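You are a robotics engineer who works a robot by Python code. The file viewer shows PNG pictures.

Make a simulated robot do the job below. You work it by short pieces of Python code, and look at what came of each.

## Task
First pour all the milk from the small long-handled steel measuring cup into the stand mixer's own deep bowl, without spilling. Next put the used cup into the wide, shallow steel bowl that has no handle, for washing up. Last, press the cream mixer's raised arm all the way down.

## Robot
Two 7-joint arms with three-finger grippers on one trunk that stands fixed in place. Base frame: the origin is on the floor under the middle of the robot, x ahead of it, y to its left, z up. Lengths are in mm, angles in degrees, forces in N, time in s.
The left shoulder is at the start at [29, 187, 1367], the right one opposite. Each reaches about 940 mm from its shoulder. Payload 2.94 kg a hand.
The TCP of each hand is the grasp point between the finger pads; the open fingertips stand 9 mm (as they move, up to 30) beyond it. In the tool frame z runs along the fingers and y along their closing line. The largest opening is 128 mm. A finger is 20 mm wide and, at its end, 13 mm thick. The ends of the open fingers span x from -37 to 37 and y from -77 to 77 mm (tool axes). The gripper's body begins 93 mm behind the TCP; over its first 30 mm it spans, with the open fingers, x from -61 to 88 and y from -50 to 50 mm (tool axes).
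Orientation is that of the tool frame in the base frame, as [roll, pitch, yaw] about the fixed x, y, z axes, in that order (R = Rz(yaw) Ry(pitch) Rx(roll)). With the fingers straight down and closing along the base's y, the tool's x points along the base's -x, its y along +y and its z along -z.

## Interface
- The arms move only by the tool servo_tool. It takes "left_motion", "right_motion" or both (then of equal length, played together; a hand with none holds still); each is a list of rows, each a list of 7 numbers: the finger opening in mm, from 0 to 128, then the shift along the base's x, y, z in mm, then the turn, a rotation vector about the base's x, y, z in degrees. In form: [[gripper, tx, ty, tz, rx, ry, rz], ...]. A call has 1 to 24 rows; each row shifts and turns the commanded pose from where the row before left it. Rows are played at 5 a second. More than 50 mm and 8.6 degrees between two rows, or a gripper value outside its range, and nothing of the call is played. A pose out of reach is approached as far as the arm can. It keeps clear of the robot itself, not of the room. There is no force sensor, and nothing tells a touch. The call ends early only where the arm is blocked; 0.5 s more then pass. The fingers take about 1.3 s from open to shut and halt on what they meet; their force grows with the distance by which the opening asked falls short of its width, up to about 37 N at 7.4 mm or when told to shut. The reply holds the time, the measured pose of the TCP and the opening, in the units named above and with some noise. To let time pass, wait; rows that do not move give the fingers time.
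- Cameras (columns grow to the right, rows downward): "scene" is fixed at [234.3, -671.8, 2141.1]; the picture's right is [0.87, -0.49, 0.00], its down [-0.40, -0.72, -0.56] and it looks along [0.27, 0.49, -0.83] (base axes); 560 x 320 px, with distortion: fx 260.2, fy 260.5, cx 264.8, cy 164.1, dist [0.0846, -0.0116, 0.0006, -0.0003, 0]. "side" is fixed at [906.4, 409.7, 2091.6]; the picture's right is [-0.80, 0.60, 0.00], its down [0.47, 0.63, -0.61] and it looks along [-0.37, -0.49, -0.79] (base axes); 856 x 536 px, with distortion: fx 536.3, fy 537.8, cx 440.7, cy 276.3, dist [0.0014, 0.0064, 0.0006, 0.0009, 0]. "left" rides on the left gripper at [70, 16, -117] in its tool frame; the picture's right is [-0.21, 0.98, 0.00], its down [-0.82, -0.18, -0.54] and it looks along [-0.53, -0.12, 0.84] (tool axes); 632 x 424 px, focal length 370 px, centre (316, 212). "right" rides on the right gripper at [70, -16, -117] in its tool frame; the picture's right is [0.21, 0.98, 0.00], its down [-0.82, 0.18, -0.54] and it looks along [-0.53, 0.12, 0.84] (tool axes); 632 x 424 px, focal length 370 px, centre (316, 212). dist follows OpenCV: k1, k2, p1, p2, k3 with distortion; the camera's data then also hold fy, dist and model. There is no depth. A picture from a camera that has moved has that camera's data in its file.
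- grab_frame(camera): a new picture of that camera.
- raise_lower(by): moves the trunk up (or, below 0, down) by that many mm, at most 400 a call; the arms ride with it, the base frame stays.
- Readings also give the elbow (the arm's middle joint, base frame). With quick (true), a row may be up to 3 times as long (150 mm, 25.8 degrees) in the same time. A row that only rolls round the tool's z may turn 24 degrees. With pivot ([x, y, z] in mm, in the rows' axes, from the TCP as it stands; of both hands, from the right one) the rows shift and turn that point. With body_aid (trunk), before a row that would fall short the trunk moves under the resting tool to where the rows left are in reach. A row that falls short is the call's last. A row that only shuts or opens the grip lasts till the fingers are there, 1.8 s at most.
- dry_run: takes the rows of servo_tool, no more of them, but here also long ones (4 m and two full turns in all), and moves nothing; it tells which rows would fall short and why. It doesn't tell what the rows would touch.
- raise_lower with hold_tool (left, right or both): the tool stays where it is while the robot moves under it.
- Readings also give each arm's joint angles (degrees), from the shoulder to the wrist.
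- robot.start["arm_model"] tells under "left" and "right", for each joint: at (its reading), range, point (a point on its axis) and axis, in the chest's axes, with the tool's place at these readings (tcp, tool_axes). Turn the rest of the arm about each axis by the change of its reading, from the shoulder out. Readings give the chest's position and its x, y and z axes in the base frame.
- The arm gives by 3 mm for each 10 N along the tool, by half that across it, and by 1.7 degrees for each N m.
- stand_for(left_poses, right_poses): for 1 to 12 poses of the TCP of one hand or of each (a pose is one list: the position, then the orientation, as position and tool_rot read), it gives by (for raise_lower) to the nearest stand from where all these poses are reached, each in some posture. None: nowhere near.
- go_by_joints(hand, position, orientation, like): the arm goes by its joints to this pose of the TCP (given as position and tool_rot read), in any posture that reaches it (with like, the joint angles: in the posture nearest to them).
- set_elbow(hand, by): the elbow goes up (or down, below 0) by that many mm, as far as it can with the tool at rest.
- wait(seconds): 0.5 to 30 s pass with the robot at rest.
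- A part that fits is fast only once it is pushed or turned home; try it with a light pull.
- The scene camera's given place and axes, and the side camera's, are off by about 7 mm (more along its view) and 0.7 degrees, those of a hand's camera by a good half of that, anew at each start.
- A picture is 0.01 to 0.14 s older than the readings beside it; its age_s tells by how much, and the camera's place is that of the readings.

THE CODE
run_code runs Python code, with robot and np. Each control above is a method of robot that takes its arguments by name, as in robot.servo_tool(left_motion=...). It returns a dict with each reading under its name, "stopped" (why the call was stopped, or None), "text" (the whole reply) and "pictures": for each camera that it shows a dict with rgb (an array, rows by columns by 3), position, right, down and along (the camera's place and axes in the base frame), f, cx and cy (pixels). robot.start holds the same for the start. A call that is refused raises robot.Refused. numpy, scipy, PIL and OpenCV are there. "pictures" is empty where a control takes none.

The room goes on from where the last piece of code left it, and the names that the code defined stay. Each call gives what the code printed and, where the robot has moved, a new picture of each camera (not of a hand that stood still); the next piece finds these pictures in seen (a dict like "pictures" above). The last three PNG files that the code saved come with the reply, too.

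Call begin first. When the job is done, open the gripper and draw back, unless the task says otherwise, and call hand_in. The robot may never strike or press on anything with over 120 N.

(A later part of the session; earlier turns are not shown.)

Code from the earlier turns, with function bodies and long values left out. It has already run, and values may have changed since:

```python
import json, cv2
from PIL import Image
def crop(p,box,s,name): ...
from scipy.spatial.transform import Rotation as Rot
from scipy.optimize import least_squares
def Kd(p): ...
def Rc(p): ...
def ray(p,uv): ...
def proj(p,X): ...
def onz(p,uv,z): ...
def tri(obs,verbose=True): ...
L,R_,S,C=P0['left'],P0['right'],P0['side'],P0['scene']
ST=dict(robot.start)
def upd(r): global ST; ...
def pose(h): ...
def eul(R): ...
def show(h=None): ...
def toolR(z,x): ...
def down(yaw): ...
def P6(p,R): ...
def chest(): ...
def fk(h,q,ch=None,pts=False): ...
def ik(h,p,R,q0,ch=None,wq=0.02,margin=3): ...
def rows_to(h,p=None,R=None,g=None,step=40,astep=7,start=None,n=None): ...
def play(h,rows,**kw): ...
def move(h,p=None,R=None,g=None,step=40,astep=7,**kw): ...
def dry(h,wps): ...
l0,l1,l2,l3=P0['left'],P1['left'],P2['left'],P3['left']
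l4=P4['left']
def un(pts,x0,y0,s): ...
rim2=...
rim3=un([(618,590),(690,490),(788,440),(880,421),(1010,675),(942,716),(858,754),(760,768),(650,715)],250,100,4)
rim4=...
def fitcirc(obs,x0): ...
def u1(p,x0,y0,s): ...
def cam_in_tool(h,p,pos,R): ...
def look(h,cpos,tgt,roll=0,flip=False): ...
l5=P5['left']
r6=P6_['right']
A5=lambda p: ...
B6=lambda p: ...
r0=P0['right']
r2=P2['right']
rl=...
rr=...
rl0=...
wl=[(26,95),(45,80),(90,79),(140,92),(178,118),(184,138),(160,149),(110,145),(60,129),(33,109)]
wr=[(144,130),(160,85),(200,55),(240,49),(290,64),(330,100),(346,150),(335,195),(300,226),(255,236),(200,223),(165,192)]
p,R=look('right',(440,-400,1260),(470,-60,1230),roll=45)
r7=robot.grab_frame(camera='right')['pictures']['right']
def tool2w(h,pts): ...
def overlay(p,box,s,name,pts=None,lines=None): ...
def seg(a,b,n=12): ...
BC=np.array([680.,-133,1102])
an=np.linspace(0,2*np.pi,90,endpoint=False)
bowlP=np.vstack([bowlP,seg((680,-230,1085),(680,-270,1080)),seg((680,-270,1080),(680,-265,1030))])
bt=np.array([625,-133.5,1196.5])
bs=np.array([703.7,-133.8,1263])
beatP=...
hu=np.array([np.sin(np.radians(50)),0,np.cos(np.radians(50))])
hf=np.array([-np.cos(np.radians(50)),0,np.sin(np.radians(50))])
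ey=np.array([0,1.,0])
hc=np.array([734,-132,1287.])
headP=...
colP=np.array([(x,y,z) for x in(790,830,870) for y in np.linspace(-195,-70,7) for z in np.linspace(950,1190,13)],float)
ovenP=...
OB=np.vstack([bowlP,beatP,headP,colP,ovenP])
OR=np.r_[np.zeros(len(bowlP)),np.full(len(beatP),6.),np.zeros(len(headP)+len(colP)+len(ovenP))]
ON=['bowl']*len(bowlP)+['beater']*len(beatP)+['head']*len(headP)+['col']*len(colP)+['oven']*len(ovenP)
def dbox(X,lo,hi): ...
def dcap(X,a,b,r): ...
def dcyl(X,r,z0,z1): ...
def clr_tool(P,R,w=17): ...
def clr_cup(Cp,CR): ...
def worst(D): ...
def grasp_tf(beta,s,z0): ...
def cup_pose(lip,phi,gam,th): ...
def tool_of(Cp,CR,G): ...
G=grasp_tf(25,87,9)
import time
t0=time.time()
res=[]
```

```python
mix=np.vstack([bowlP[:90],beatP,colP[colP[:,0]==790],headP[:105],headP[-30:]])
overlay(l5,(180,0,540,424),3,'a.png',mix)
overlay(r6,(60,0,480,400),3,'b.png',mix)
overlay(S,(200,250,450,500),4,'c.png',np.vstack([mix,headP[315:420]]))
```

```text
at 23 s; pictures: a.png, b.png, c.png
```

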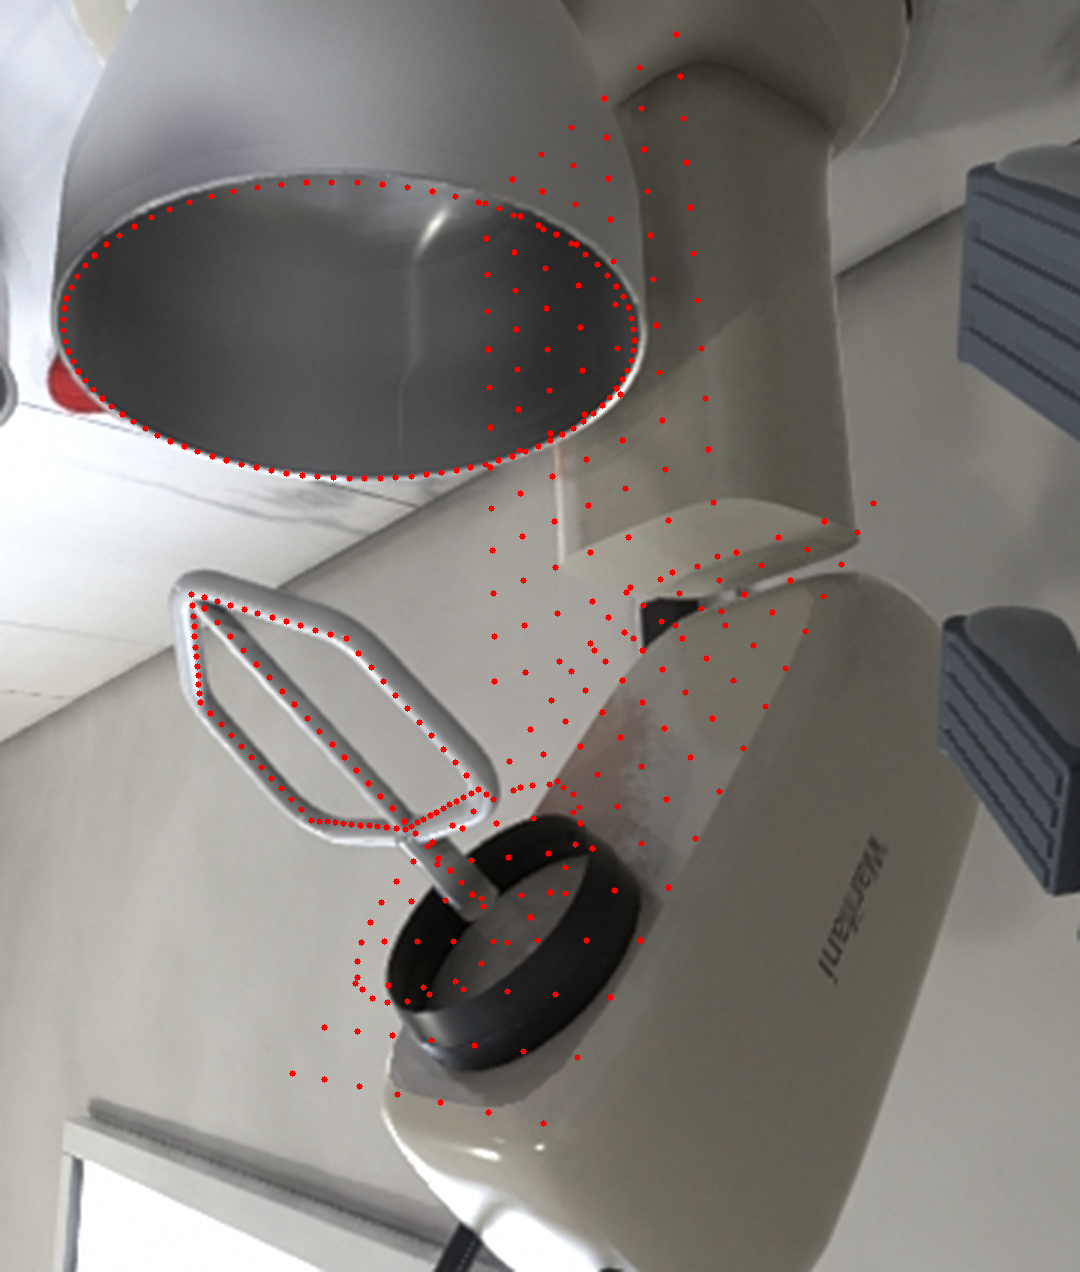

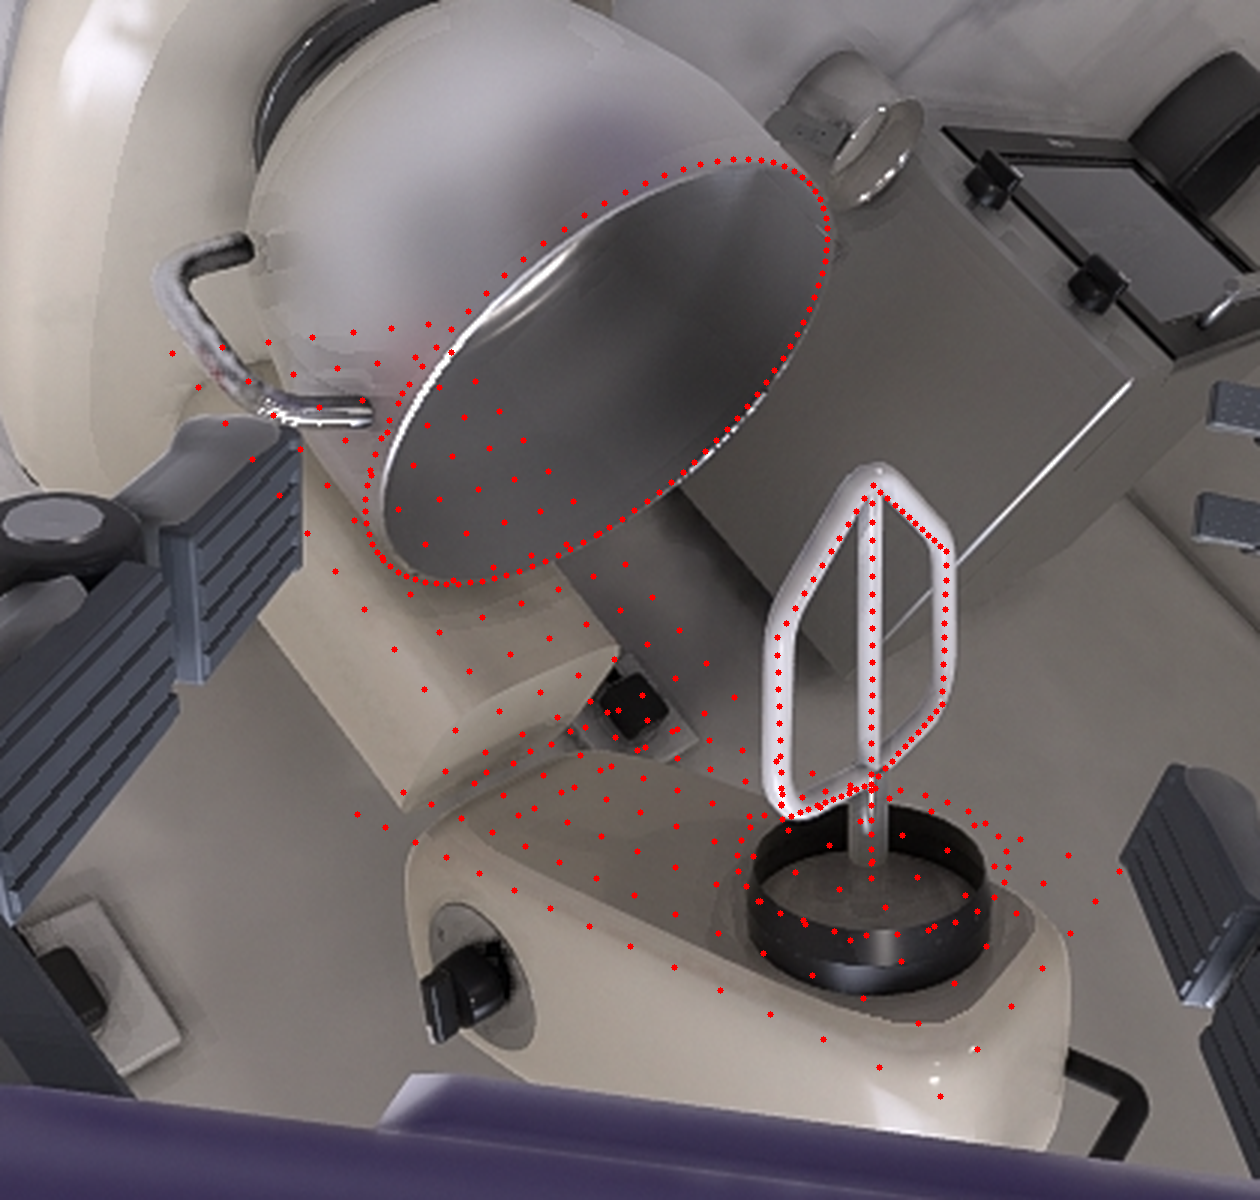

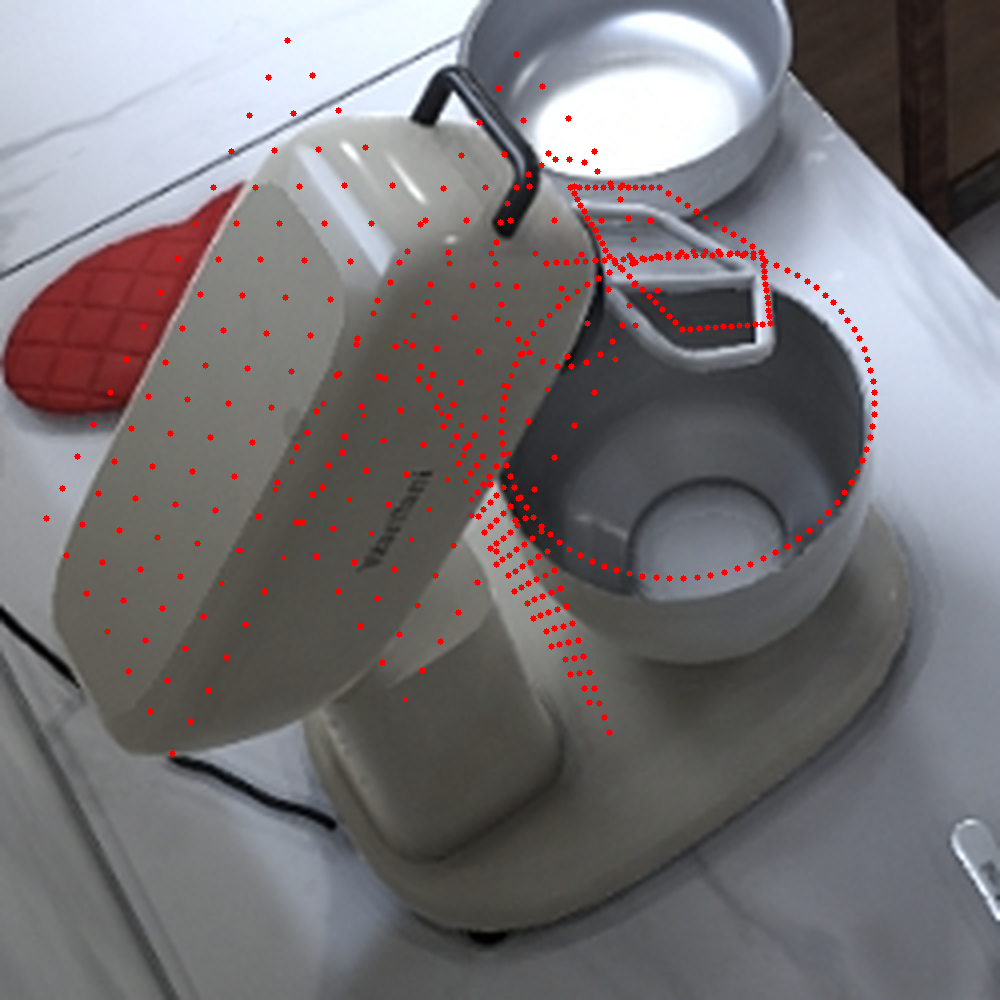

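```python
l8=robot.grab_frame(camera='left')['pictures']['left']
crop(l8,(0,0,300,400),3.5,'a.png')
crop(r7,(60,150,320,380),4,'b.png')
crop(l4,(340,220,560,424),4,'c.png')
```

```text
at 23 s; pictures: a.png, b.png, c.png
```

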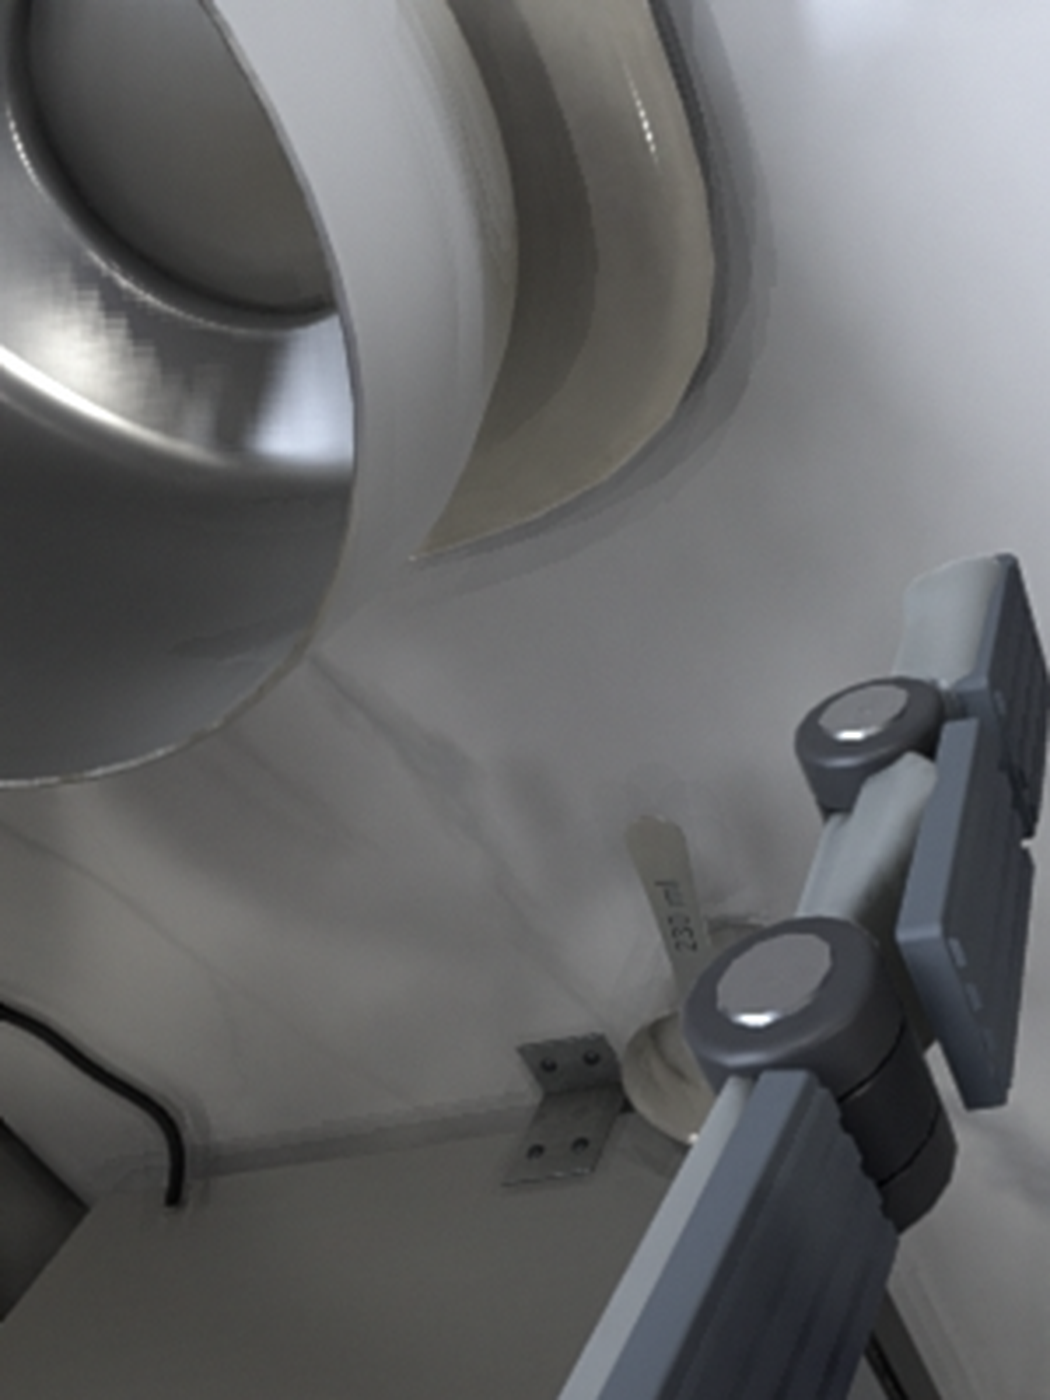

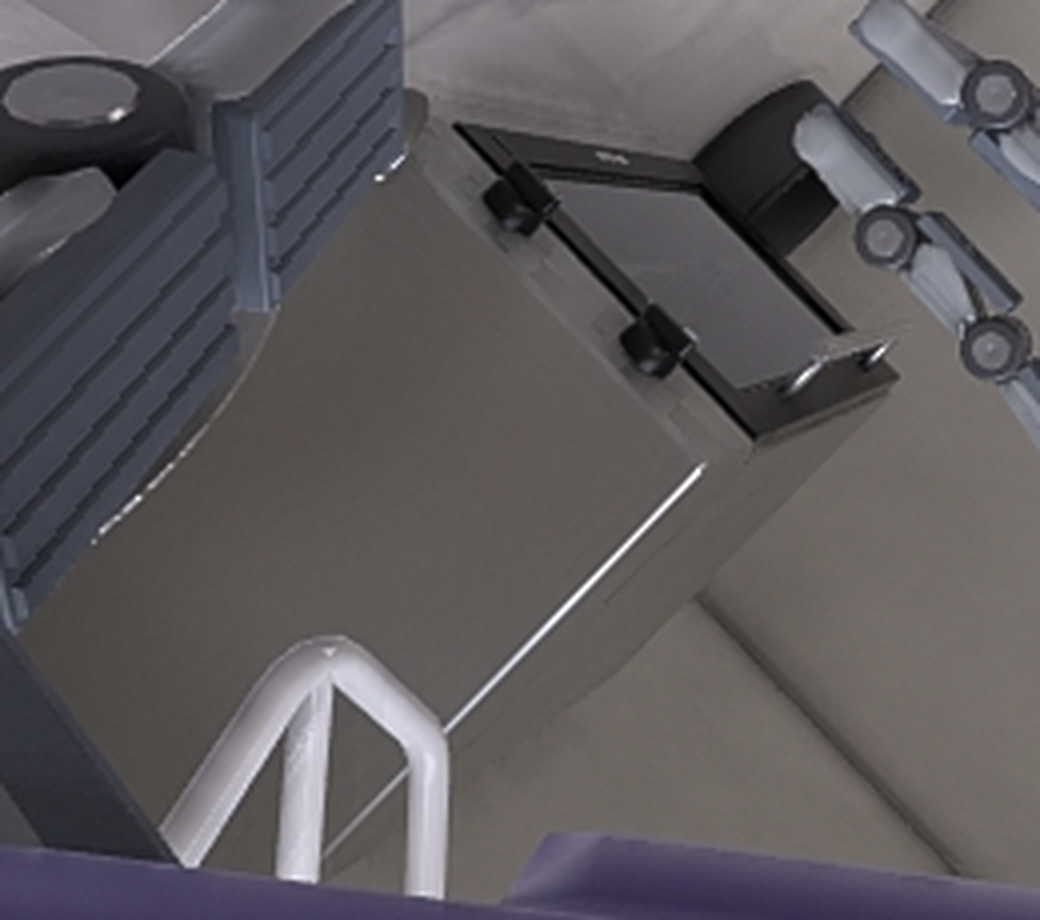

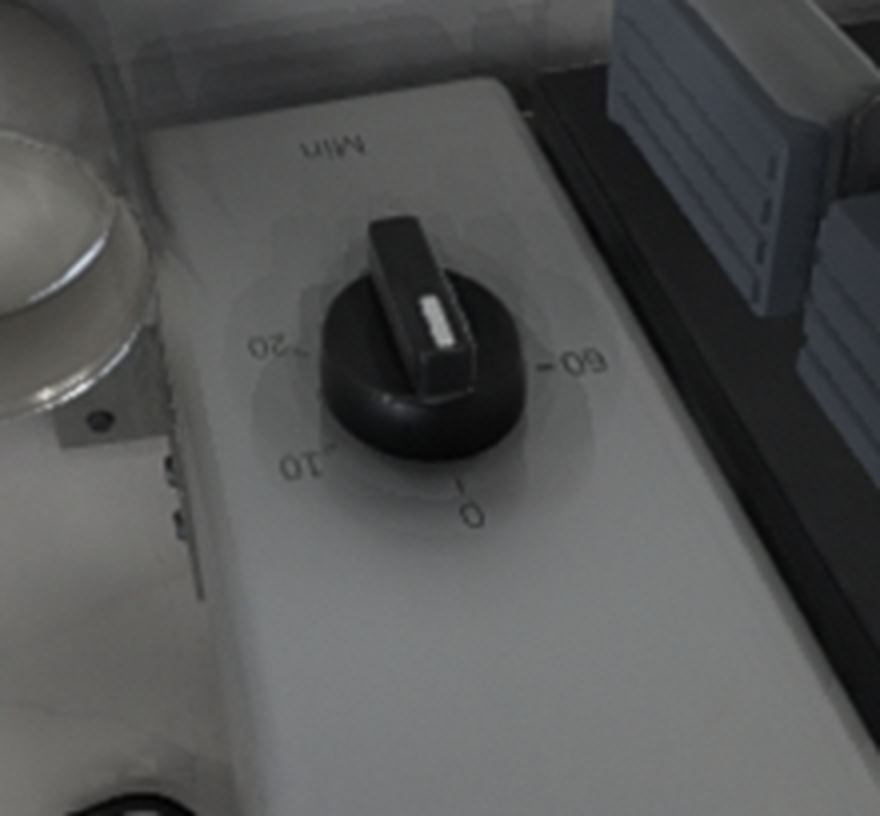

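```python
A8=lambda p:u1(p,0,0,3.5);B7=lambda p:u1(p,60,150,4);SC=lambda p:u1(p,200,250,4);S3=lambda p:u1(p,180,200,3);C4=lambda p:u1(p,190,40,4)
L2=lambda p:u1(p,270,130,5);L3=lambda p:u1(p,250,100,4);L4=lambda p:u1(p,130,130,4);L0=lambda p:u1(p,180,110,3);R0=lambda p:u1(p,230,150,4);R6=lambda p:u1(p,60,0,3)
IM={'l0':(l0,'left'),'l1':(l1,'left'),'l2':(l2,'left'),'l3':(l3,'left'),'l4':(l4,'left'),'l5':(l5,'left'),'l8':(l8,'left'),'r0':(r0,'right'),'r2':(r2,'right'),'r6':(r6,'right'),'r7':(r7,'right'),'S':(S,'side'),'C':(C,'scene')}
PT={'tip':{'l0':L0((555,203)),'l2':L2((85,378)),'l3':L3((139,632)),'l4':L4((153,655)),'l8':A8((650,815)),'S':S3((783,765)),'r0':R0((686,318))},
 'screw':{'l2':L2((734,561)),'l3':L3((854,793)),'l4':L4((941,781)),'l8':A8((548,1066)),'l0':L0((747,273)),'r0':R0((812,453))},
 'screw2':{'l2':L2((728,503)),'l8':A8((592,1058)),'l0':L0((746,251)),'r0':R0((821,434))},
 'bc':{'l2':L2((693,595)),'l3':L3((806,824)),'l4':L4((902,808)),'l8':A8((516,1047))},
 'l':{'l2':L2((211,376)),'l3':L3((291,635)),'l4':L4((291,665)),'l8':A8((665,883))},
 'btip':{'l5':A5((192,497)),'r6':B6((607,387)),'l0':L0((213,420)),'r0':R0((353,481)),'r7':B7((330,660)),'S':SC((762,276)),'C':C4((363,481))},
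 'bsh':{'l5':A5((408,745)),'r6':B6((600,680)),'l0':L0((240,608)),'r0':R0((317,716))},
 'bL1':{'l5':A5((345,550)),'r6':B6((675,450)),'l0':L0((312,468)),'r0':R0((449,572)),'r7':B7((428,745)),'S':SC((765,345))},
 'oven':{'l0':L0((894,346)),'r6':B6((862,290)),'r7':B7((703,466)),'C':C4((245,270))},
 'door':{'l0':L0((886,142)),'r6':B6((671,37)),'r7':B7((455,124)),'l4':u1((533,72),340,220,4),'l2':L2((1170,166)),'r0':R0((1026,382))},
}
CI={'mb':{'l5':rl,'r6':rr,'l0':rl0,'l8':[A8(p) for p in[(205,0),(270,120),(330,260),(357,400),(345,540),(305,650),(220,722),(100,774),(0,784)]],
      'S':[SC(p) for p in[(505,478),(530,535),(580,578),(640,598),(700,600),(780,575),(835,520),(864,440),(850,370),(800,303)]],
      'r0':[R0(p) for p in[(145,430),(170,365),(240,305),(330,281),(420,296),(490,350),(522,420),(505,490),(450,546),(360,574)]]},
    'wb':{'l5':wl,'r2':wr,'S':[S3(p) for p in[(407,185),(440,130),(530,96),(600,110),(650,165),(640,225),(580,272),(500,285)]],'C':[C4(p) for p in[(328,830),(350,765),(410,735),(480,752),(525,810),(522,890),(470,937),(400,932),(345,888)]]},
    'cup':{'l2':rim2,'l3':rim3,'l4':rim4}}
cams=['left','right','side','scene']
def corr(p,e):
    q=dict(p);M=Rc(p).T;q['position']=np.array(p['position'])+M@e[:3];M2=M@Rot.from_rotvec(np.radians(e[3:])).as_matrix()
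    q['right'],q['down'],q['along']=M2.T;return q
def ba():
    pn=list(PT);cn=list(CI);inn=list(IM)
    x0=np.r_[np.zeros(24),np.concatenate([tri([(IM[i][0],uv) for i,uv in PT[k].items()],False) for k in pn]),[680,-133,1102,98],[525,-450,1000,108],[676,209,968,39],np.zeros(6*len(inn))]
    n1=24+3*len(pn);n2=n1+12
    def f(x):
        im={i:corr(IM[i][0],x[6*cams.index(IM[i][1]):][:6]+x[n2+6*j:][:6]) for j,i in enumerate(inn)};o=[]
        for j,k in enumerate(pn):
            for i,uv in PT[k].items():o+=list((proj(im[i],x[24+3*j:][:3])[0]-uv)/(1.2 if k in('btip','bsh','bL1') else .7))
        for j,k in enumerate(cn):
            c=x[n1+4*j:][:4]
            for i,pts in CI[k].items():
                a=np.linspace(0,2*np.pi,241);U=proj(im[i],np.c_[c[0]+c[3]*np.cos(a),c[1]+c[3]*np.sin(a),np.full(241,c[2])])
                for uv in pts:
                    m=np.linalg.norm((U[1:]+U[:-1])/2-uv,axis=1).argmin();t=U[m+1]-U[m];t/=np.linalg.norm(t);w=uv-U[m];o.append((t[0]*w[1]-t[1]*w[0])/1.0)
        pr=np.r_[[3]*3,[.35]*3,[3]*3,[.35]*3,[7]*3,[.7]*3,[7]*3,[.7]*3]
        return np.r_[o,x[:24]/pr,x[n2:]/np.tile([.7,.7,.7,.12,.12,.12],len(inn))]
    s=least_squares(f,x0,loss='soft_l1',max_nfev=25);x=s.x
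    print('rms',np.sqrt(np.mean(s.fun**2)))
    E={c:x[6*j:][:6] for j,c in enumerate(cams)}
    for c in E:print(c,np.round(E[c],2).tolist())
    for j,k in enumerate(pn):print(k,x[24+3*j:][:3])
    for j,k in enumerate(cn):print(k,x[n1+4*j:][:4])
    return E
t0=time.time();E=ba();print(time.time()-t0)
```

```text
rms 0.5714619759568278
left [-0.31, -1.35, 5.64, 0.07, 0.27, -0.14]
right [-0.62, 2.08, -7.69, -0.04, 0.03, 0.13]
side [-3.91, -1.49, -8.47, 0.42, 0.5, 0.29]
scene [1.51, -0.06, -4.68, 0.15, 0.37, -0.14]
tip [657.   85.7 961.3]
screw [779.4 230.7 915. ]
screw2 [759.6 230.6 914.2]
bc [790.2 219.3 913. ]
l [662.2 113.1 963.4]
btip [ 624.4 -129.3 1195.8]
bsh [ 704.5 -131.3 1262.1]
bL1 [ 650.7  -81.9 1216.7]
oven [ 676.5  252.4 1168.5]
door [672.6 330.8 934.2]
mb [ 679.4 -129.8 1102.6   98.2]
wb [ 528.6 -451.7  998.8  109.2]
cup [676.5 210.  963.7  39.1]
27.696616649627686
at 23 s; pictures: none, as the robot has not moved
```

```python
def cc(p,c): return corr(p,E[c])
tips=np.array([(-37,64,9),(-17,64,9),(17,64,9),(37,64,9),(-10,-64,9),(10,-64,9)],float)
Pl,Rl=np.array([521.5,147.6,1200.5]),Rot.from_euler('xyz',[180,.2,179.6],degrees=True)
print(proj(l2,Pl+Rl.apply(tips)).tolist());print(np.round(proj(cc(l2,'left'),Pl+Rl.apply(tips)),1).tolist())
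l5c,r6c,Sc,Cc,l0c,r0c=cc(l5,'left'),cc(r6,'right'),cc(S,'side'),cc(C,'scene'),cc(l0,'left'),cc(r0,'right')
OA=lambda p:u1(p,180,0,3)
print('col top front-left');tri([(l5c,OA((745,499))),(Sc,SC((490,610)))])
print('col top front-right');tri([(l5c,OA((563,562))),(r6c,R6((455,718)))])
print('col top FL2');tri([(l5c,OA((745,499))),(r6c,R6((615,648)))])
print('hinge');tri([(l5c,A5((742,503))),(r6c,B6((230,680)))])
print('head handle corners');hL=tri([(Sc,SC((528,172))),(l0c,L0((293,897))),(Cc,C4((447,297)))]);hR=tri([(Sc,SC((452,72))),(l0c,L0((153,912))),(Cc,C4((483,335))),(r6c,R6((1140,1102)))])
print('handle feet');tri([(Sc,SC((505,231))),(l0c,L0((309,868)))]);tri([(Sc,SC((422,118))),(l0c,L0((168,887))),(Cc,C4((499,342))),(r6c,R6((1070,1060)))])
overlay(cc(l2,'left'),(100,30,632,330),2.5,'a.png',Pl+Rl.apply(tips))
```

```text
[[481.09991699425177, 238.11139353790898], [482.18702506460363, 198.39754135520454], [484.4447941331056, 115.9175106254645], [486.09364307609064, 55.682337160028084], [173.1864330965139, 239.883894917556], [152.17420657412936, 200.45758665342922]]
[[485.8, 243.2], [487.6, 202.3], [491.1, 116.7], [493.8, 53.6], [166.5, 244.4], [144.3, 203.6]]
col top front-left
[ 817.3  -80.3 1138.9] res [[-1.9, 1.2], [0.2, 1.2]]
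col top front-right
[ 817.8 -177.2 1134.7] res [[0.2, 0.8], [-0.4, -0.9]]
col top FL2
[ 822.2  -81.6 1135.3] res [[-0.2, -0.5], [0.1, 0.4]]
hinge
[ 880.8 -133.5 1146.1] res [[-0.4, -1.4], [0.5, 1.2]]
head handle corners
[ 733.6  -99.7 1406.3] res [[2.2, -0.3], [-1.8, -4.3], [1.4, -1.5]]
[ 724.1 -154.1 1407.3] res [[9.3, 0.6], [4.0, -7.6], [-1.7, -1.4], [-14.4, 26.8]]
handle feet
[ 754.1  -96.1 1387.1] res [[-0.2, -0.3], [0.3, -0.3]]
[ 741.  -155.2 1387.7] res [[9.6, 0.8], [4.7, -6.2], [-2.7, -1.0], [-16.7, 29.5]]
at 23 s; pictures: a.png
```

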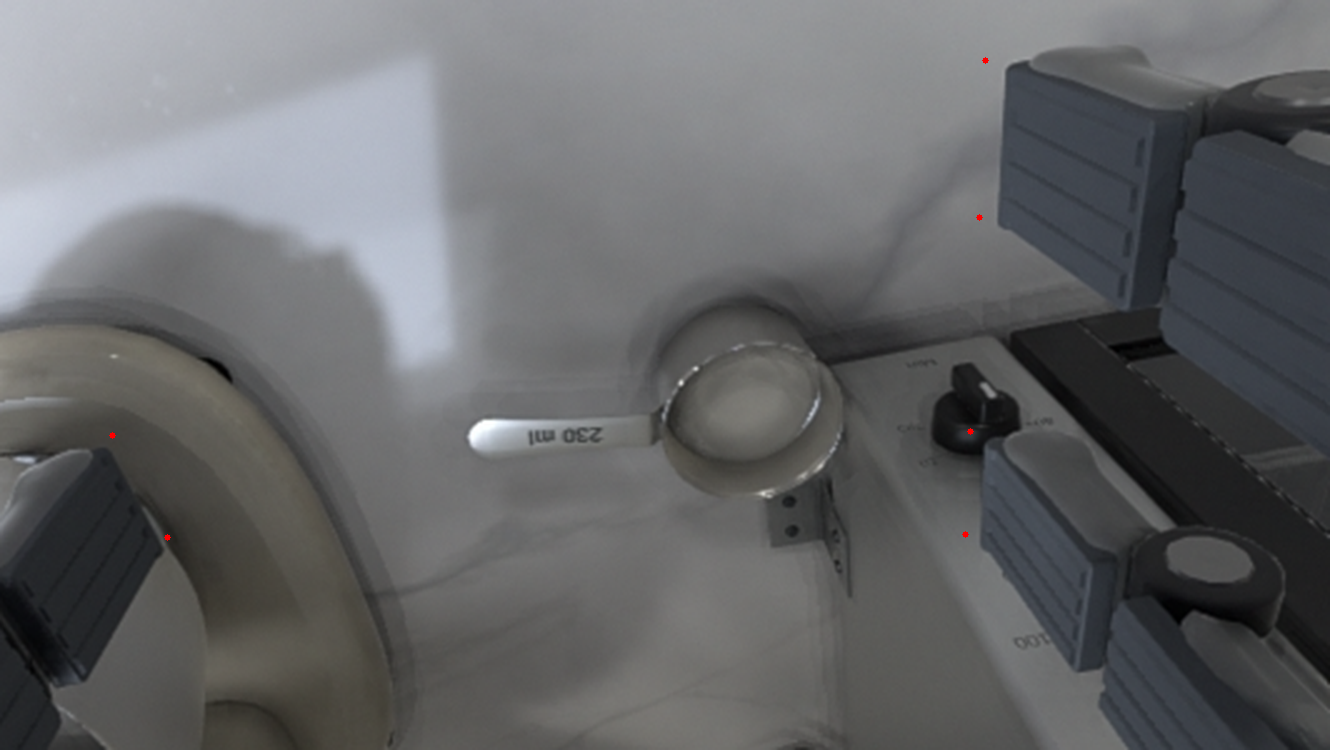

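```python
from scipy.optimize import minimize
BC=np.array([679.4,-130,1102.6])
bowlP=np.vstack([np.c_[BC[0]+r*np.cos(an),BC[1]+r*np.sin(an),np.full(90,z)] for r,z in[(98,1102.6),(98,1085),(97,1065),(94,1040),(85,1010),(70,985)]]+[seg((680,-230,1085),(680,-270,1080)),seg((680,-270,1080),(680,-265,1020))])
bt=np.array([624.4,-130,1196]);bs=np.array([704.5,-130,1262]);hc=np.array([738,-130,1290.])
beatP=np.vstack([seg(bt,(651,-79,1217)),seg((651,-79,1217),(698,-79,1256)),seg((698,-79,1256),bs),seg(bt,(651,-181,1217)),seg((651,-181,1217),(698,-181,1256)),seg((698,-181,1256),bs),seg(bt,hc,25)])
headP=np.vstack([[hc+hu*a+hf*b+ey*c for a in(20,50,90,125) for b in np.linspace(-200,62,15) for c in np.linspace(-66,66,7)],[hc-hu*3+45*(hf*np.cos(t)+ey*np.sin(t)) for t in an[::3]]])
colP=np.array([(x,y,z) for x in(810,845,880) for y in np.linspace(-188,-72,7) for z in np.linspace(950,1140,11)],float)
baseP=np.array([(x,y,945) for x in np.linspace(575,920,14) for y in np.linspace(-245,-15,9)],float)
OB=np.vstack([bowlP,beatP,headP,colP,ovenP,baseP]);OR=np.r_[np.zeros(len(bowlP)),np.full(len(beatP),5.5),np.zeros(len(headP)+len(colP)+len(ovenP)+len(baseP))]
ON=['bowl']*len(bowlP)+['beater']*len(beatP)+['head']*len(headP)+['col']*len(colP)+['oven']*len(ovenP)+['base']*len(baseP)
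def clear(Cp,CR,G): return {**clr_cup(Cp,CR),**clr_tool(*tool_of(Cp,CR,G))}
def lipm(lip,phi):
    d=np.array([np.cos(np.radians(phi)),np.sin(np.radians(phi))]);v=np.array(lip[:2])-BC[:2]
    return 95-np.linalg.norm(v),95-np.linalg.norm(v+35*d)
def optpose(th,phi,gam,G,x0,mlip=45,hmax=55):
    def f(x):
        lip=BC+x[:3];Cp,CR=cup_pose(lip,phi,gam,th);D=np.concatenate(list(clear(Cp,CR,G).values()))
        m=lipm(lip,phi);sm=-2*np.log(np.exp(-np.clip(D,-50,200)/2).sum())
        return -sm+max(0,mlip-m[0])*2+max(0,mlip-m[1])*2+max(0,x[2]-hmax)
    s=minimize(f,x0,method='Nelder-Mead',options={'maxfev':120,'initial_simplex':np.vstack([x0,x0+np.eye(3)*12])})
    Cp,CR=cup_pose(BC+s.x,phi,gam,th);return s.x,worst(clear(Cp,CR,G))
t0=time.time()
for beta in(25,):
  G=grasp_tf(beta,87,9)
  for phi in(-180,-165,-150,-135,-120,-105):
    for gam in(-80,-95,-110,-125):
        o=[optpose(th,phi,gam,G,np.array([25,30,h])) for th,h in((25,50),(70,35),(110,20))]
        print(beta,phi,gam,*[f'{a} {b}' for a,b in o])
print(time.time()-t0)
```

```text
25 -180 -80 [-10.   21.7  55. ] (30.8, 'cup', 'bowl') [25.1 24.8 50.8] (36.3, 'cup', 'bowl') [23.9 43.9 31.5] (17.6, 'fing', 'bowl')
25 -180 -95 [-11.2  19.   55. ] (32.6, 'cup', 'bowl') [26.5 37.4 52.9] (35.9, 'cup', 'bowl') [29.2 40.6 24.1] (27.2, 'cup', 'beater')
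25 -180 -110 [-5.5 29.3 55. ] (22.9, 'body', 'head') [25.4 43.1 53. ] (34.9, 'fing', 'beater') [33.9 36.7 18.5] (33.6, 'fing', 'beater')
25 -180 -125 [12.3 44.5 55. ] (15.0, 'body', 'head') [17.5 46.8 43.5] (24.7, 'fing', 'beater') [19.3 46.1  8.8] (26.0, 'fing', 'beater')
25 -165 -80 [-14.5  21.8  55. ] (28.7, 'cup', 'bowl') [27.8 41.6 54.7] (35.6, 'cup', 'head') [17.1 47.  29.6] (14.1, 'fing', 'bowl')
25 -165 -95 [-15.1  19.3  55. ] (30.2, 'cup', 'bowl') [27.7 41.6 54.8] (35.6, 'cup', 'head') [21.1 45.3 21.1] (23.8, 'fing', 'bowl')
25 -165 -110 [-15.4  17.9  55. ] (31.2, 'cup', 'bowl') [23.  44.4 52.9] (33.3, 'fing', 'beater') [23.3 44.2 13. ] (28.2, 'fing', 'beater')
25 -165 -125 [-10.3  32.5  55. ] (21.1, 'body', 'head') [ 5.5 49.7 44.4] (25.3, 'fing', 'beater') [ 4.8 49.8  4.1] (22.3, 'fing', 'beater')
25 -150 -80 [-19.7  18.8  55. ] (27.8, 'cup', 'bowl') [24.2 43.7 52.8] (33.4, 'cup', 'beater') [ 7.6 49.4 26.6] (10.1, 'fing', 'bowl')
25 -150 -95 [-19.7  18.2  55. ] (28.1, 'cup', 'bowl') [22.3 44.8 52.4] (32.7, 'cup', 'beater') [11.4 48.7 18. ] (20.1, 'fing', 'bowl')
25 -150 -110 [-19.6  16.5  55. ] (29.2, 'cup', 'bowl') [17.8 46.7 51.1] (31.6, 'cup', 'beater') [12.  48.5  9.3] (25.4, 'fing', 'beater')
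25 -150 -125 [-19.6  16.4  55. ] (29.2, 'cup', 'bowl') [ 4.7 49.8 46.7] (25.3, 'fing', 'beater') [-13.6  41.2  -2.2] (24.0, 'cup', 'bowl')
25 -135 -80 [-23.7  12.4  55. ] (28.2, 'cup', 'bowl') [14.  48.  49.4] (30.2, 'fing', 'beater') [-8.6 49.2 20.6] (6.8, 'fing', 'bowl')
25 -135 -95 [-24.   13.6  55. ] (27.5, 'cup', 'bowl') [10.4 48.9 48.7] (28.9, 'fing', 'beater') [ 0.5 50.  15.1] (16.9, 'fing', 'bowl')
25 -135 -110 [-24.   13.8  55. ] (27.3, 'cup', 'bowl') [ 7.8 49.4 48.4] (28.3, 'fing', 'beater') [ 1.4 50.   7.3] (24.1, 'cup', 'bowl')
25 -135 -125 [-16.7  13.9  55. ] (27.8, 'cup', 'bowl') [ 2.6 49.9 47.9] (25.0, 'fing', 'beater') [-25.2  24.5 -13.6] (24.1, 'fing', 'beater')
25 -120 -80 [-26.6   6.8  54.9] (27.6, 'cup', 'bowl') [ 6.1 49.6 47.1] (27.9, 'cup', 'beater') [-21.8  45.   16.5] (3.8, 'fing', 'bowl')
25 -120 -95 [-26.3   6.3  55. ] (28.0, 'cup', 'bowl') [ 1.7 50.  46.3] (26.2, 'fing', 'beater') [-10.7  48.8  12.4] (13.7, 'fing', 'bowl')
25 -120 -110 [-27.2   7.9  55. ] (26.9, 'cup', 'bowl') [-1.6 50.  45.8] (24.5, 'fing', 'beater') [-7.7 49.4  5.5] (22.0, 'cup', 'bowl')
25 -120 -125 [-18.6  12.3  55. ] (26.3, 'cup', 'bowl') [-0.8 50.  49. ] (23.4, 'fing', 'beater') [-28.4  41.1  -1.3] (18.9, 'cup', 'bowl')
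25 -105 -80 [-29.7   2.3  55. ] (25.6, 'cup', 'bowl') [ 0.3 50.  44.2] (24.6, 'cup', 'beater') [10.4 43.7 47.1] (-3.5, 'link', 'bowl')
25 -105 -95 [-23.6   4.1  55. ] (26.9, 'cup', 'bowl') [-3.3 49.9 43.6] (23.8, 'cup', 'beater') [ 0.4 50.  27. ] (5.7, 'link', 'bowl')
25 -105 -110 [-21.9   5.4  55. ] (26.8, 'cup', 'bowl') [-7.3 49.5 42.9] (22.2, 'fing', 'beater') [-19.6  46.    2.6] (19.3, 'cup', 'bowl')
25 -105 -125 [-18.7   9.4  55. ] (25.9, 'cup', 'bowl') [-8.7 49.2 45. ] (20.2, 'fing', 'beater') [-33.6  40.4  -1.3] (14.0, 'fing', 'beater')
14.803187131881714
at 23 s; pictures: none, as the robot has not moved
```

```python
CUP0=np.array([676.5,210,963.6]);hd=np.array([657,85.7])-CUP0[:2];PSI0=np.degrees(np.arctan2(hd[1],hd[0]));print(PSI0,np.linalg.norm(hd))
Rz=lambda a:Rot.from_euler('z',a,degrees=True)
def clr_arm(h,q):
    P,R,o=fk(h,q,pts=True);w=o[5];e=o[3];f=(o[4]-w);f/=np.linalg.norm(f)
    return {'wr':dcap(OB,w,w+f*60,58)-OR,'bulb':dcap(OB,w+f*115,w+f*160,72)-OR,'fore':dcap(OB,o[4],e,65)-OR}
def chain(h,poses,q,G,verbose=True):
    for name,(Cp,CR) in poses:
        P,R=tool_of(Cp,CR,G);q,ep,er=ik(h,P,R,q)
        if verbose:print(name,P,q,round(ep,1),round(er,1),'elb',fk(h,q,pts=True)[2][3],worst(clear(Cp,CR,G)),worst(clr_arm(h,q)))
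    return q
for beta in(15,25):
    G=grasp_tf(beta,87,9);print('RIGHT',beta)
    ps=[('pre',(np.array([480,0,1050.]),Rz(-110))),('grasp',(CUP0,Rz(PSI0))),('mid',(np.array([480,-100,1100.]),Rz(-100))),('right',(np.array([700,-300,1200.]),Rz(-80)))]
    ps+=[(f'p{th}',cup_pose(BC+l,180,100,th)) for th,l in[(10,(-10,-25,65)),(25,(-5,-25,55)),(50,(15,-30,50)),(80,(25,-35,38)),(110,(28,-38,22))]]
    chain('right',ps,[50,80,10,90,-50,90,-80],G)
G=grasp_tf(25,87,9);print('LEFT')
ps=[('grasp',(CUP0,Rz(PSI0)))]+[(f'r{a}',(np.array([500,50,1100.]),Rz(a))) for a in(-100,-140,180,140,100,80)]+[(f'p{th}',cup_pose(BC+l,180,-100,th)) for th,l in[(10,(-10,25,65)),(25,(-5,25,55)),(50,(15,30,50)),(80,(25,35,38)),(110,(28,38,22))]]
chain('left',ps,ST['left_joint angles'],G)
```

```text
-98.91580906851314 125.82026863744966
RIGHT 15
pre [ 449.4  -83.9 1058.7] [  78.3   59.4  -25.4  131.5  -89.6  104.8 -168.1] 0.0 0.0 elb [ 362.7 -427.5 1121.5] (76.5, 'cup', 'base') (153.1, 'wr', 'beater')
grasp [662.7 121.7 972.3] [ 127.9   38.7 -101.8   91.   -90.1   50.1 -169. ] 28.4 16.0 elb [ 454.3 -227.8 1306.9] (0.3, 'cup', 'oven') (41.4, 'bulb', 'beater')
mid [ 464.5 -188.  1108.7] [  77.6   67.8  -13.8  131.7  -78.9  112.  -169. ] 43.1 13.5 elb [ 335.2 -465.5 1157.8] (63.7, 'cup', 'bowl') (206.2, 'wr', 'beater')
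right [ 715.5 -388.  1208.7] [ 121.8   59.  -144.     5.  -161.  -111.  -115.9] 21.5 31.6 elb [ 412.8 -371.2 1279.2] (55.5, 'cup', 'bowl') (237.7, 'fore', 'beater')
p10 [ 721.6 -243.  1185.6] [ 124.1   47.1 -144.     5.  -161.  -106.8 -111.6] 37.6 29.4 elb [ 444.2 -300.7 1278.6] (8.1, 'body', 'head') (123.7, 'bulb', 'head')
p25 [ 720.1 -243.  1188.5] [ 124.6   48.1 -144.     5.  -161.  -100.4 -121.1] 67.2 29.2 elb [ 441.7 -306.1 1282.7] (22.9, 'body', 'head') (133.1, 'bulb', 'head')
p50 [ 722.8 -248.  1199.9] [ 126.1   49.7 -144.     5.  -161.   -90.7 -135. ] 107.8 30.4 elb [ 437.5 -312.9 1292.9] (27.2, 'cup', 'bowl') (146.3, 'bulb', 'head')
p80 [ 705.3 -253.  1195.8] [ 118.6   53.8 -144.     5.  -138.7  -84.4 -165.7] 156.4 40.5 elb [ 428.3 -347.8 1256.3] (30.2, 'cup', 'bowl') (198.0, 'bulb', 'beater')
p110 [ 680.6 -256.  1172.9] [ 108.1   56.3  -96.3    5.  -161.   -84.9 -169. ] 182.0 55.2 elb [ 423.6 -361.  1221. ] (19.0, 'link', 'bowl') (202.8, 'bulb', 'bowl')
RIGHT 25
pre [ 448.9  -85.3 1058.2] [  73.1   67.4  -23.5  136.   -89.8   90.5 -169. ] 5.1 2.0 elb [ 326.4 -467.6 1135.1] (76.5, 'cup', 'base') (171.2, 'wr', 'beater')
grasp [662.4 120.3 971.8] [ 130.1   42.3 -108.7   94.9  -90.1   34.5 -169. ] 24.4 14.6 elb [ 447.8 -248.5 1321.6] (0.3, 'cup', 'oven') (31.4, 'bulb', 'beater')
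mid [ 464.2 -189.4 1108.2] [  69.1   63.    -0.9  132.9  -79.5  112.  -169. ] 48.9 15.3 elb [ 323.2 -463.  1112.3] (63.7, 'cup', 'bowl') (220.4, 'wr', 'beater')
right [ 715.8 -389.4 1208.2] [  84.2   69.8   -7.7   98.1  -88.7  112.  -169. ] 180.1 65.2 elb [ 340.7 -465.6 1192.5] (55.5, 'cup', 'bowl') (183.7, 'wr', 'head')
p10 [ 721.9 -244.4 1185.1] [ 156.1   80.8 -144.   107.8 -132.6    5.4 -169. ] 80.2 43.9 elb [ 289.  -446.2 1407.7] (24.7, 'body', 'head') (95.1, 'wr', 'beater')
p25 [ 720.6 -244.4 1188.1] [ 124.8   48.2 -144.     5.  -161.  -102.9 -120.9] 56.4 20.9 elb [ 441.5 -306.2 1283.9] (27.4, 'cup', 'bowl') (133.4, 'bulb', 'head')
p50 [ 723.4 -249.4 1199.8] [ 126.4   49.8 -144.     5.  -161.   -94.1 -135.8] 93.1 24.6 elb [ 437.  -313.  1294.7] (27.2, 'cup', 'bowl') (147.0, 'bulb', 'head')
p80 [ 705.9 -254.4 1196. ] [ 115.4   55.  -115.5    5.  -161.   -88.6 -169. ] 136.2 35.4 elb [ 429.  -347.9 1249.3] (30.2, 'cup', 'bowl') (202.4, 'fore', 'beater')
p110 [ 681.  -257.4 1173.3] [ 108.4   56.4  -96.5    5.  -161.   -89.8 -169. ] 162.2 51.3 elb [ 423.3 -361.5 1222.6] (28.4, 'cup', 'beater') (204.9, 'bulb', 'bowl')
LEFT
grasp [662.4 120.3 971.8] [ 133.3   42.5 -117.6   80.9  -79.    79.5  -39.8] 0.0 0.0 elb [ 443.5  244.9 1337.1] (0.3, 'cup', 'oven') (40.7, 'wr', 'beater')
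r-100 [ 484.2  -39.4 1108.2] [ 152.7   34.4 -106.8   99.6  -61.4   89.5  -16.9] 0.0 0.0 elb [ 395.   168.1 1445.2] (74.6, 'link', 'bowl') (139.7, 'wr', 'beater')
r-140 [ 430.4   -8.4 1108.2] [ 155.1   45.1 -101.1  125.8  -75.6   82.3  -35.6] 0.0 0.0 elb [ 376.9  232.7 1464.8] (116.2, 'cup', 'bowl') (241.6, 'wr', 'beater')
r180 [ 409.2   50.  1108.2] [ 167.    62.  -115.3  141.   -82.4   62.5  -76. ] 12.3 3.2 elb [ 307.6  331.5 1496. ] (116.2, 'cup', 'bowl') (297.7, 'wr', 'beater')
r140 [ 430.4  108.4 1108.2] [ 167.    89.1 -126.1  141.   -78.8   52.8 -143.6] 9.3 2.4 elb [ 237.3  469.3 1417.1] (116.2, 'cup', 'bowl') (288.9, 'wr', 'oven')
r100 [ 484.2  139.4 1108.2] [  75.    57.8   -8.1  129.8  -84.1  112.  -169. ] 40.3 13.2 elb [ 355.3  428.  1109.1] (116.2, 'cup', 'bowl') (168.3, 'fore', 'oven')
r80 [ 515.8  139.4 1108.2] [  82.3   56.8  -15.6  128.2  -81.6  112.  -169. ] 86.2 28.2 elb [ 379.   409.7 1133.6] (91.2, 'body', 'oven') (157.1, 'fore', 'oven')
p10 [ 721.9  -15.6 1185.1] [ 164.9   49.8 -144.   105.7 -102.6    4.8 -169. ] 52.8 32.6 elb [ 342.2  268.9 1492.9] (24.7, 'body', 'head') (146.8, 'wr', 'beater')
p25 [ 720.6  -15.6 1188.1] [ 165.7   49.8 -144.   104.8 -109.9    6.4 -169. ] 35.1 21.8 elb [ 338.8  268.3 1496.4] (27.4, 'cup', 'bowl') (149.4, 'wr', 'beater')
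p50 [ 723.4  -10.6 1199.8] [ 167.    50.8 -144.   103.5 -122.7    9.  -169. ] 8.1 4.5 elb [ 332.   274.1 1500.8] (27.2, 'cup', 'bowl') (160.4, 'wr', 'beater')
p80 [ 705.9   -5.6 1196. ] [ 139.9   67.  -109.   118.5 -161.    44.9 -169. ] 4.2 3.0 elb [ 370.4  377.2 1383.2] (30.2, 'cup', 'bowl') (168.2, 'wr', 'beater')
p110 [ 681.    -2.6 1173.3] [ 159.    23.5 -144.   120.6 -161.    92.3 -122.7] 38.8 21.0 elb [ 377.9  108.  1455.2] (28.4, 'cup', 'beater') (123.5, 'wr', 'bowl')
at 23 s; pictures: none, as the robot has not moved
```

```python
for beta in(15,25):
    G=grasp_tf(beta,87,9);print('RIGHT',beta)
    ps=[('pre',(np.array([520,50,1050.]),Rz(-110))),('grasp',(CUP0,Rz(PSI0))),('mid',(np.array([480,-100,1100.]),Rz(-100))),('right',(np.array([700,-300,1200.]),Rz(-80)))]
    ps+=[(f'p{th}',cup_pose(BC+l,180,100,th)) for th,l in[(10,(-10,-25,65)),(25,(-5,-25,55)),(50,(15,-30,50)),(65,(20,-33,44)),(80,(25,-35,38)),(95,(27,-37,30)),(110,(28,-38,22))]]
    chain('right',ps,[100,60,-50,100,-60,70,130],G)
G=grasp_tf(25,87,9);print('LEFT')
ps=[('grasp',(CUP0,Rz(PSI0)))]+[(f'r{a}',(np.array([450,80,1100.]),Rz(a))) for a in(-100,-60,-20,20,60,80)]+[(f'p{th}',cup_pose(BC+l,180,-100,th)) for th,l in[(10,(-10,25,65)),(25,(-5,25,55)),(50,(15,30,50)),(65,(20,33,44)),(80,(25,35,38)),(95,(27,37,30)),(110,(28,38,22))]]
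chain('left',ps,ST['left_joint angles'],G)
```

```text
RIGHT 15
pre [ 489.4  -33.9 1058.7] [ 167.    57.4 -139.9  122.6  -50.3   34.4  169. ] 0.2 0.1 elb [ 321.4 -315.2 1494.2] (68.9, 'cup', 'base') (121.4, 'wr', 'beater')
grasp [662.7 121.7 972.3] [ 137.4   29.5 -121.8   70.2  -40.3   48.7  144.8] 0.0 0.0 elb [ 444.7 -162.7 1345.3] (0.3, 'cup', 'oven') (17.5, 'bulb', 'beater')
mid [ 464.5 -188.  1108.7] [ 159.2   94.8 -123.2  125.3  -60.9   67.2  150.4] 0.0 0.0 elb [ 227.7 -495.1 1383.4] (63.7, 'cup', 'bowl') (177.9, 'wr', 'beater')
right [ 715.5 -388.  1208.7] [ 130.7   55.1 -106.2   10.6  -51.8  110.6   67.3] 3.7 0.9 elb [ 421.2 -323.8 1337.9] (55.5, 'cup', 'bowl') (174.0, 'bulb', 'head')
p10 [ 721.6 -243.  1185.6] [ 137.7   68.6 -103.7   62.4  -53.5   82.5   98. ] 0.0 0.0 elb [ 367.9 -389.2 1375.6] (8.1, 'body', 'head') (66.5, 'wr', 'head')
p25 [ 720.1 -243.  1188.5] [ 139.7   78.8 -103.4   81.3  -63.2   65.6  104.4] 0.0 0.0 elb [ 323.6 -437.1 1377. ] (22.9, 'body', 'head') (85.9, 'wr', 'head')
p50 [ 722.8 -248.  1199.9] [ 138.4   90.9 -103.1  102.7  -89.4   41.6  119.3] 0.0 0.0 elb [ 267.1 -487.  1358.8] (27.2, 'cup', 'bowl') (137.7, 'wr', 'head')
p65 [ 714.6 -251.  1199.7] [ 130.9   97.   -99.8  113.7 -120.7   30.7  141.2] 0.0 0.0 elb [ 238.9 -509.3 1337.2] (27.2, 'cup', 'bowl') (148.0, 'wr', 'beater')
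p80 [ 705.3 -253.  1195.8] [  95.    99.2  -67.9  120.6 -161.    29.8  168.5] 0.0 0.0 elb [ 224.  -528.1 1290.6] (30.2, 'cup', 'bowl') (154.3, 'wr', 'beater')
p95 [ 693.  -255.  1186.1] [  40.9   63.1    0.3  121.5 -161.    34.8  125.1] 0.0 0.0 elb [ 214.  -498.7 1041.4] (31.0, 'cup', 'beater') (143.2, 'wr', 'bowl')
p110 [ 680.6 -256.  1172.9] [  35.8   41.1    8.3  119.2 -161.    19.7   98.9] 0.0 0.0 elb [ 189.2 -417.6  931.4] (19.0, 'link', 'bowl') (131.3, 'wr', 'bowl')
RIGHT 25
pre [ 488.9  -35.3 1058.2] [ 165.8   64.7 -141.2  127.2  -55.7   25.6  169. ] 0.0 0.0 elb [ 311.7 -358.5 1476.7] (68.9, 'cup', 'base') (123.4, 'wr', 'beater')
grasp [662.4 120.3 971.8] [ 133.7   36.5 -117.2   76.7  -41.8   40.2  142.4] 0.0 0.0 elb [ 448.9 -210.3 1333.3] (0.3, 'cup', 'oven') (-7.4, 'bulb', 'beater')
mid [ 464.2 -189.4 1108.2] [ 147.9  102.3 -112.8  125.9  -58.    63.3  144.3] 0.0 0.0 elb [ 201.8 -519.3 1348. ] (63.7, 'cup', 'bowl') (190.9, 'wr', 'beater')
right [ 715.8 -389.4 1208.2] [ 128.8   57.7 -106.6   10.5  -42.1  112.    67.7] 13.1 3.1 elb [ 416.3 -341.  1329.4] (55.5, 'cup', 'bowl') (199.7, 'bulb', 'head')
p10 [ 721.9 -244.4 1185.1] [ 135.3   69.  -104.4   57.1  -42.7   83.2   90.8] 0.0 0.0 elb [ 369.9 -394.  1365. ] (24.7, 'body', 'head') (96.6, 'wr', 'head')
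p25 [ 720.6 -244.4 1188.1] [ 137.3   79.6 -103.6   76.1  -50.3   65.1   93. ] 0.0 0.0 elb [ 323.4 -442.5 1367.8] (27.4, 'cup', 'bowl') (109.5, 'wr', 'head')
p50 [ 723.4 -249.4 1199.8] [ 137.    91.9 -104.    97.   -67.    37.7   96.9] 0.0 0.0 elb [ 263.5 -491.1 1353.7] (27.2, 'cup', 'bowl') (151.8, 'wr', 'head')
p65 [ 715.2 -252.4 1199.7] [ 134.3   98.  -105.6  107.7  -88.8   20.4  109.1] 0.0 0.0 elb [ 231.7 -511.5 1339.4] (27.2, 'cup', 'bowl') (165.5, 'wr', 'beater')
p80 [ 705.9 -254.4 1196. ] [  98.5  101.4  -73.1  114.9 -149.1   12.4  157.1] 0.0 0.0 elb [ 213.  -530.2 1298.6] (30.2, 'cup', 'bowl') (170.5, 'wr', 'beater')
p95 [ 693.5 -256.4 1186.4] [  40.6   81.7   -8.5  116.2 -161.    15.9  141.7] 0.0 0.0 elb [ 197.8 -540.6 1144.8] (31.0, 'cup', 'beater') (162.8, 'wr', 'bowl')
p110 [ 681.  -257.4 1173.3] [  33.8   60.2    1.9  114.8 -161.     7.5  115.4] 0.0 0.0 elb [ 181.7 -496.9 1017.6] (28.4, 'cup', 'beater') (151.2, 'wr', 'bowl')
LEFT
grasp [662.4 120.3 971.8] [ 133.3   42.5 -117.6   80.9  -79.    79.5  -39.8] 0.0 0.0 elb [ 443.5  244.9 1337.1] (0.3, 'cup', 'oven') (40.7, 'wr', 'beater')
r-100 [ 434.2   -9.4 1108.2] [ 156.    39.2 -107.   112.   -59.9   86.6  -10.7] 0.0 0.0 elb [ 380.3  195.8 1465.2] (127.4, 'link', 'bowl') (181.3, 'wr', 'beater')
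r-60 [ 495.4    1.4 1108.2] [ 151.3   38.4 -113.8   91.9  -48.2   91.6    6.5] 0.0 0.0 elb [ 400.2  196.5 1438.1] (42.7, 'body', 'beater') (86.0, 'wr', 'beater')
r-20 [ 535.3   48.9 1108.2] [ 148.7   45.2 -120.9   82.8  -37.5   91.2   27.5] 0.0 0.0 elb [ 403.6  244.  1424.3] (38.3, 'body', 'beater') (59.8, 'wr', 'head')
r20 [ 535.3  111.1 1108.2] [ 152.2   58.9 -130.2   89.3  -29.3   81.5   53.2] 0.0 0.0 elb [ 367.8  327.2 1434.5] (77.9, 'body', 'oven') (128.8, 'wr', 'oven')
r60 [ 495.4  158.6 1108.2] [ 165.7   76.2 -144.   107.5  -29.8   64.6   86.1] 0.0 0.0 elb [ 282.7  417.2 1447.7] (73.9, 'cam', 'oven') (137.3, 'wr', 'oven')
r80 [ 465.8  169.4 1108.2] [ 167.    90.9 -138.3  119.3  -44.2   61.2  116.1] 0.0 0.0 elb [ 232.3  479.4 1404.2] (118.5, 'cam', 'oven') (182.5, 'wr', 'oven')
p10 [ 721.9  -15.6 1185.1] [ 146.7   45.9 -118.6   61.   -28.9   66.8  106.4] 0.0 0.0 elb [ 408.2  249.7 1414.8] (24.7, 'body', 'head') (96.7, 'wr', 'head')
p25 [ 720.6  -15.6 1188.1] [ 153.3   52.  -123.2   79.1  -38.5   46.3  110.9] 0.0 0.0 elb [ 378.4  282.6 1446.3] (27.4, 'cup', 'bowl') (109.5, 'wr', 'head')
p50 [ 723.4  -10.6 1199.8] [ 167.    51.2 -142.1   99.8  -74.7   11.9  142.7] 0.0 0.0 elb [ 331.2  275.5 1501. ] (27.2, 'cup', 'bowl') (151.9, 'wr', 'head')
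p65 [ 715.2   -7.6 1199.7] [ 135.4   68.1  -98.3  111.7 -133.1   39.7  169. ] 0.0 0.0 elb [ 372.6  385.2 1368.4] (27.2, 'cup', 'bowl') (165.6, 'wr', 'beater')
p80 [ 705.9   -5.6 1196. ] [ 110.9   68.2  -74.8  119.2 -159.4   51.   169. ] 0.0 0.0 elb [ 385.5  411.7 1268.3] (30.2, 'cup', 'bowl') (152.0, 'bulb', 'oven')
p95 [ 693.5   -3.6 1186.4] [  59.6   -5.2    9.6  120.3 -161.    62.2   60.8] 4.9 3.4 elb [283.4 108.7 908.3] (31.0, 'cup', 'beater') (161.7, 'bulb', 'base')
p110 [ 681.    -2.6 1173.3] [  50.    -4.5    3.2  119.5 -158.5   39.5   52.5] 0.0 0.0 elb [234.7 125.2 878. ] (28.4, 'cup', 'beater') (151.3, 'wr', 'bowl')
at 23 s; pictures: none, as the robot has not moved
```

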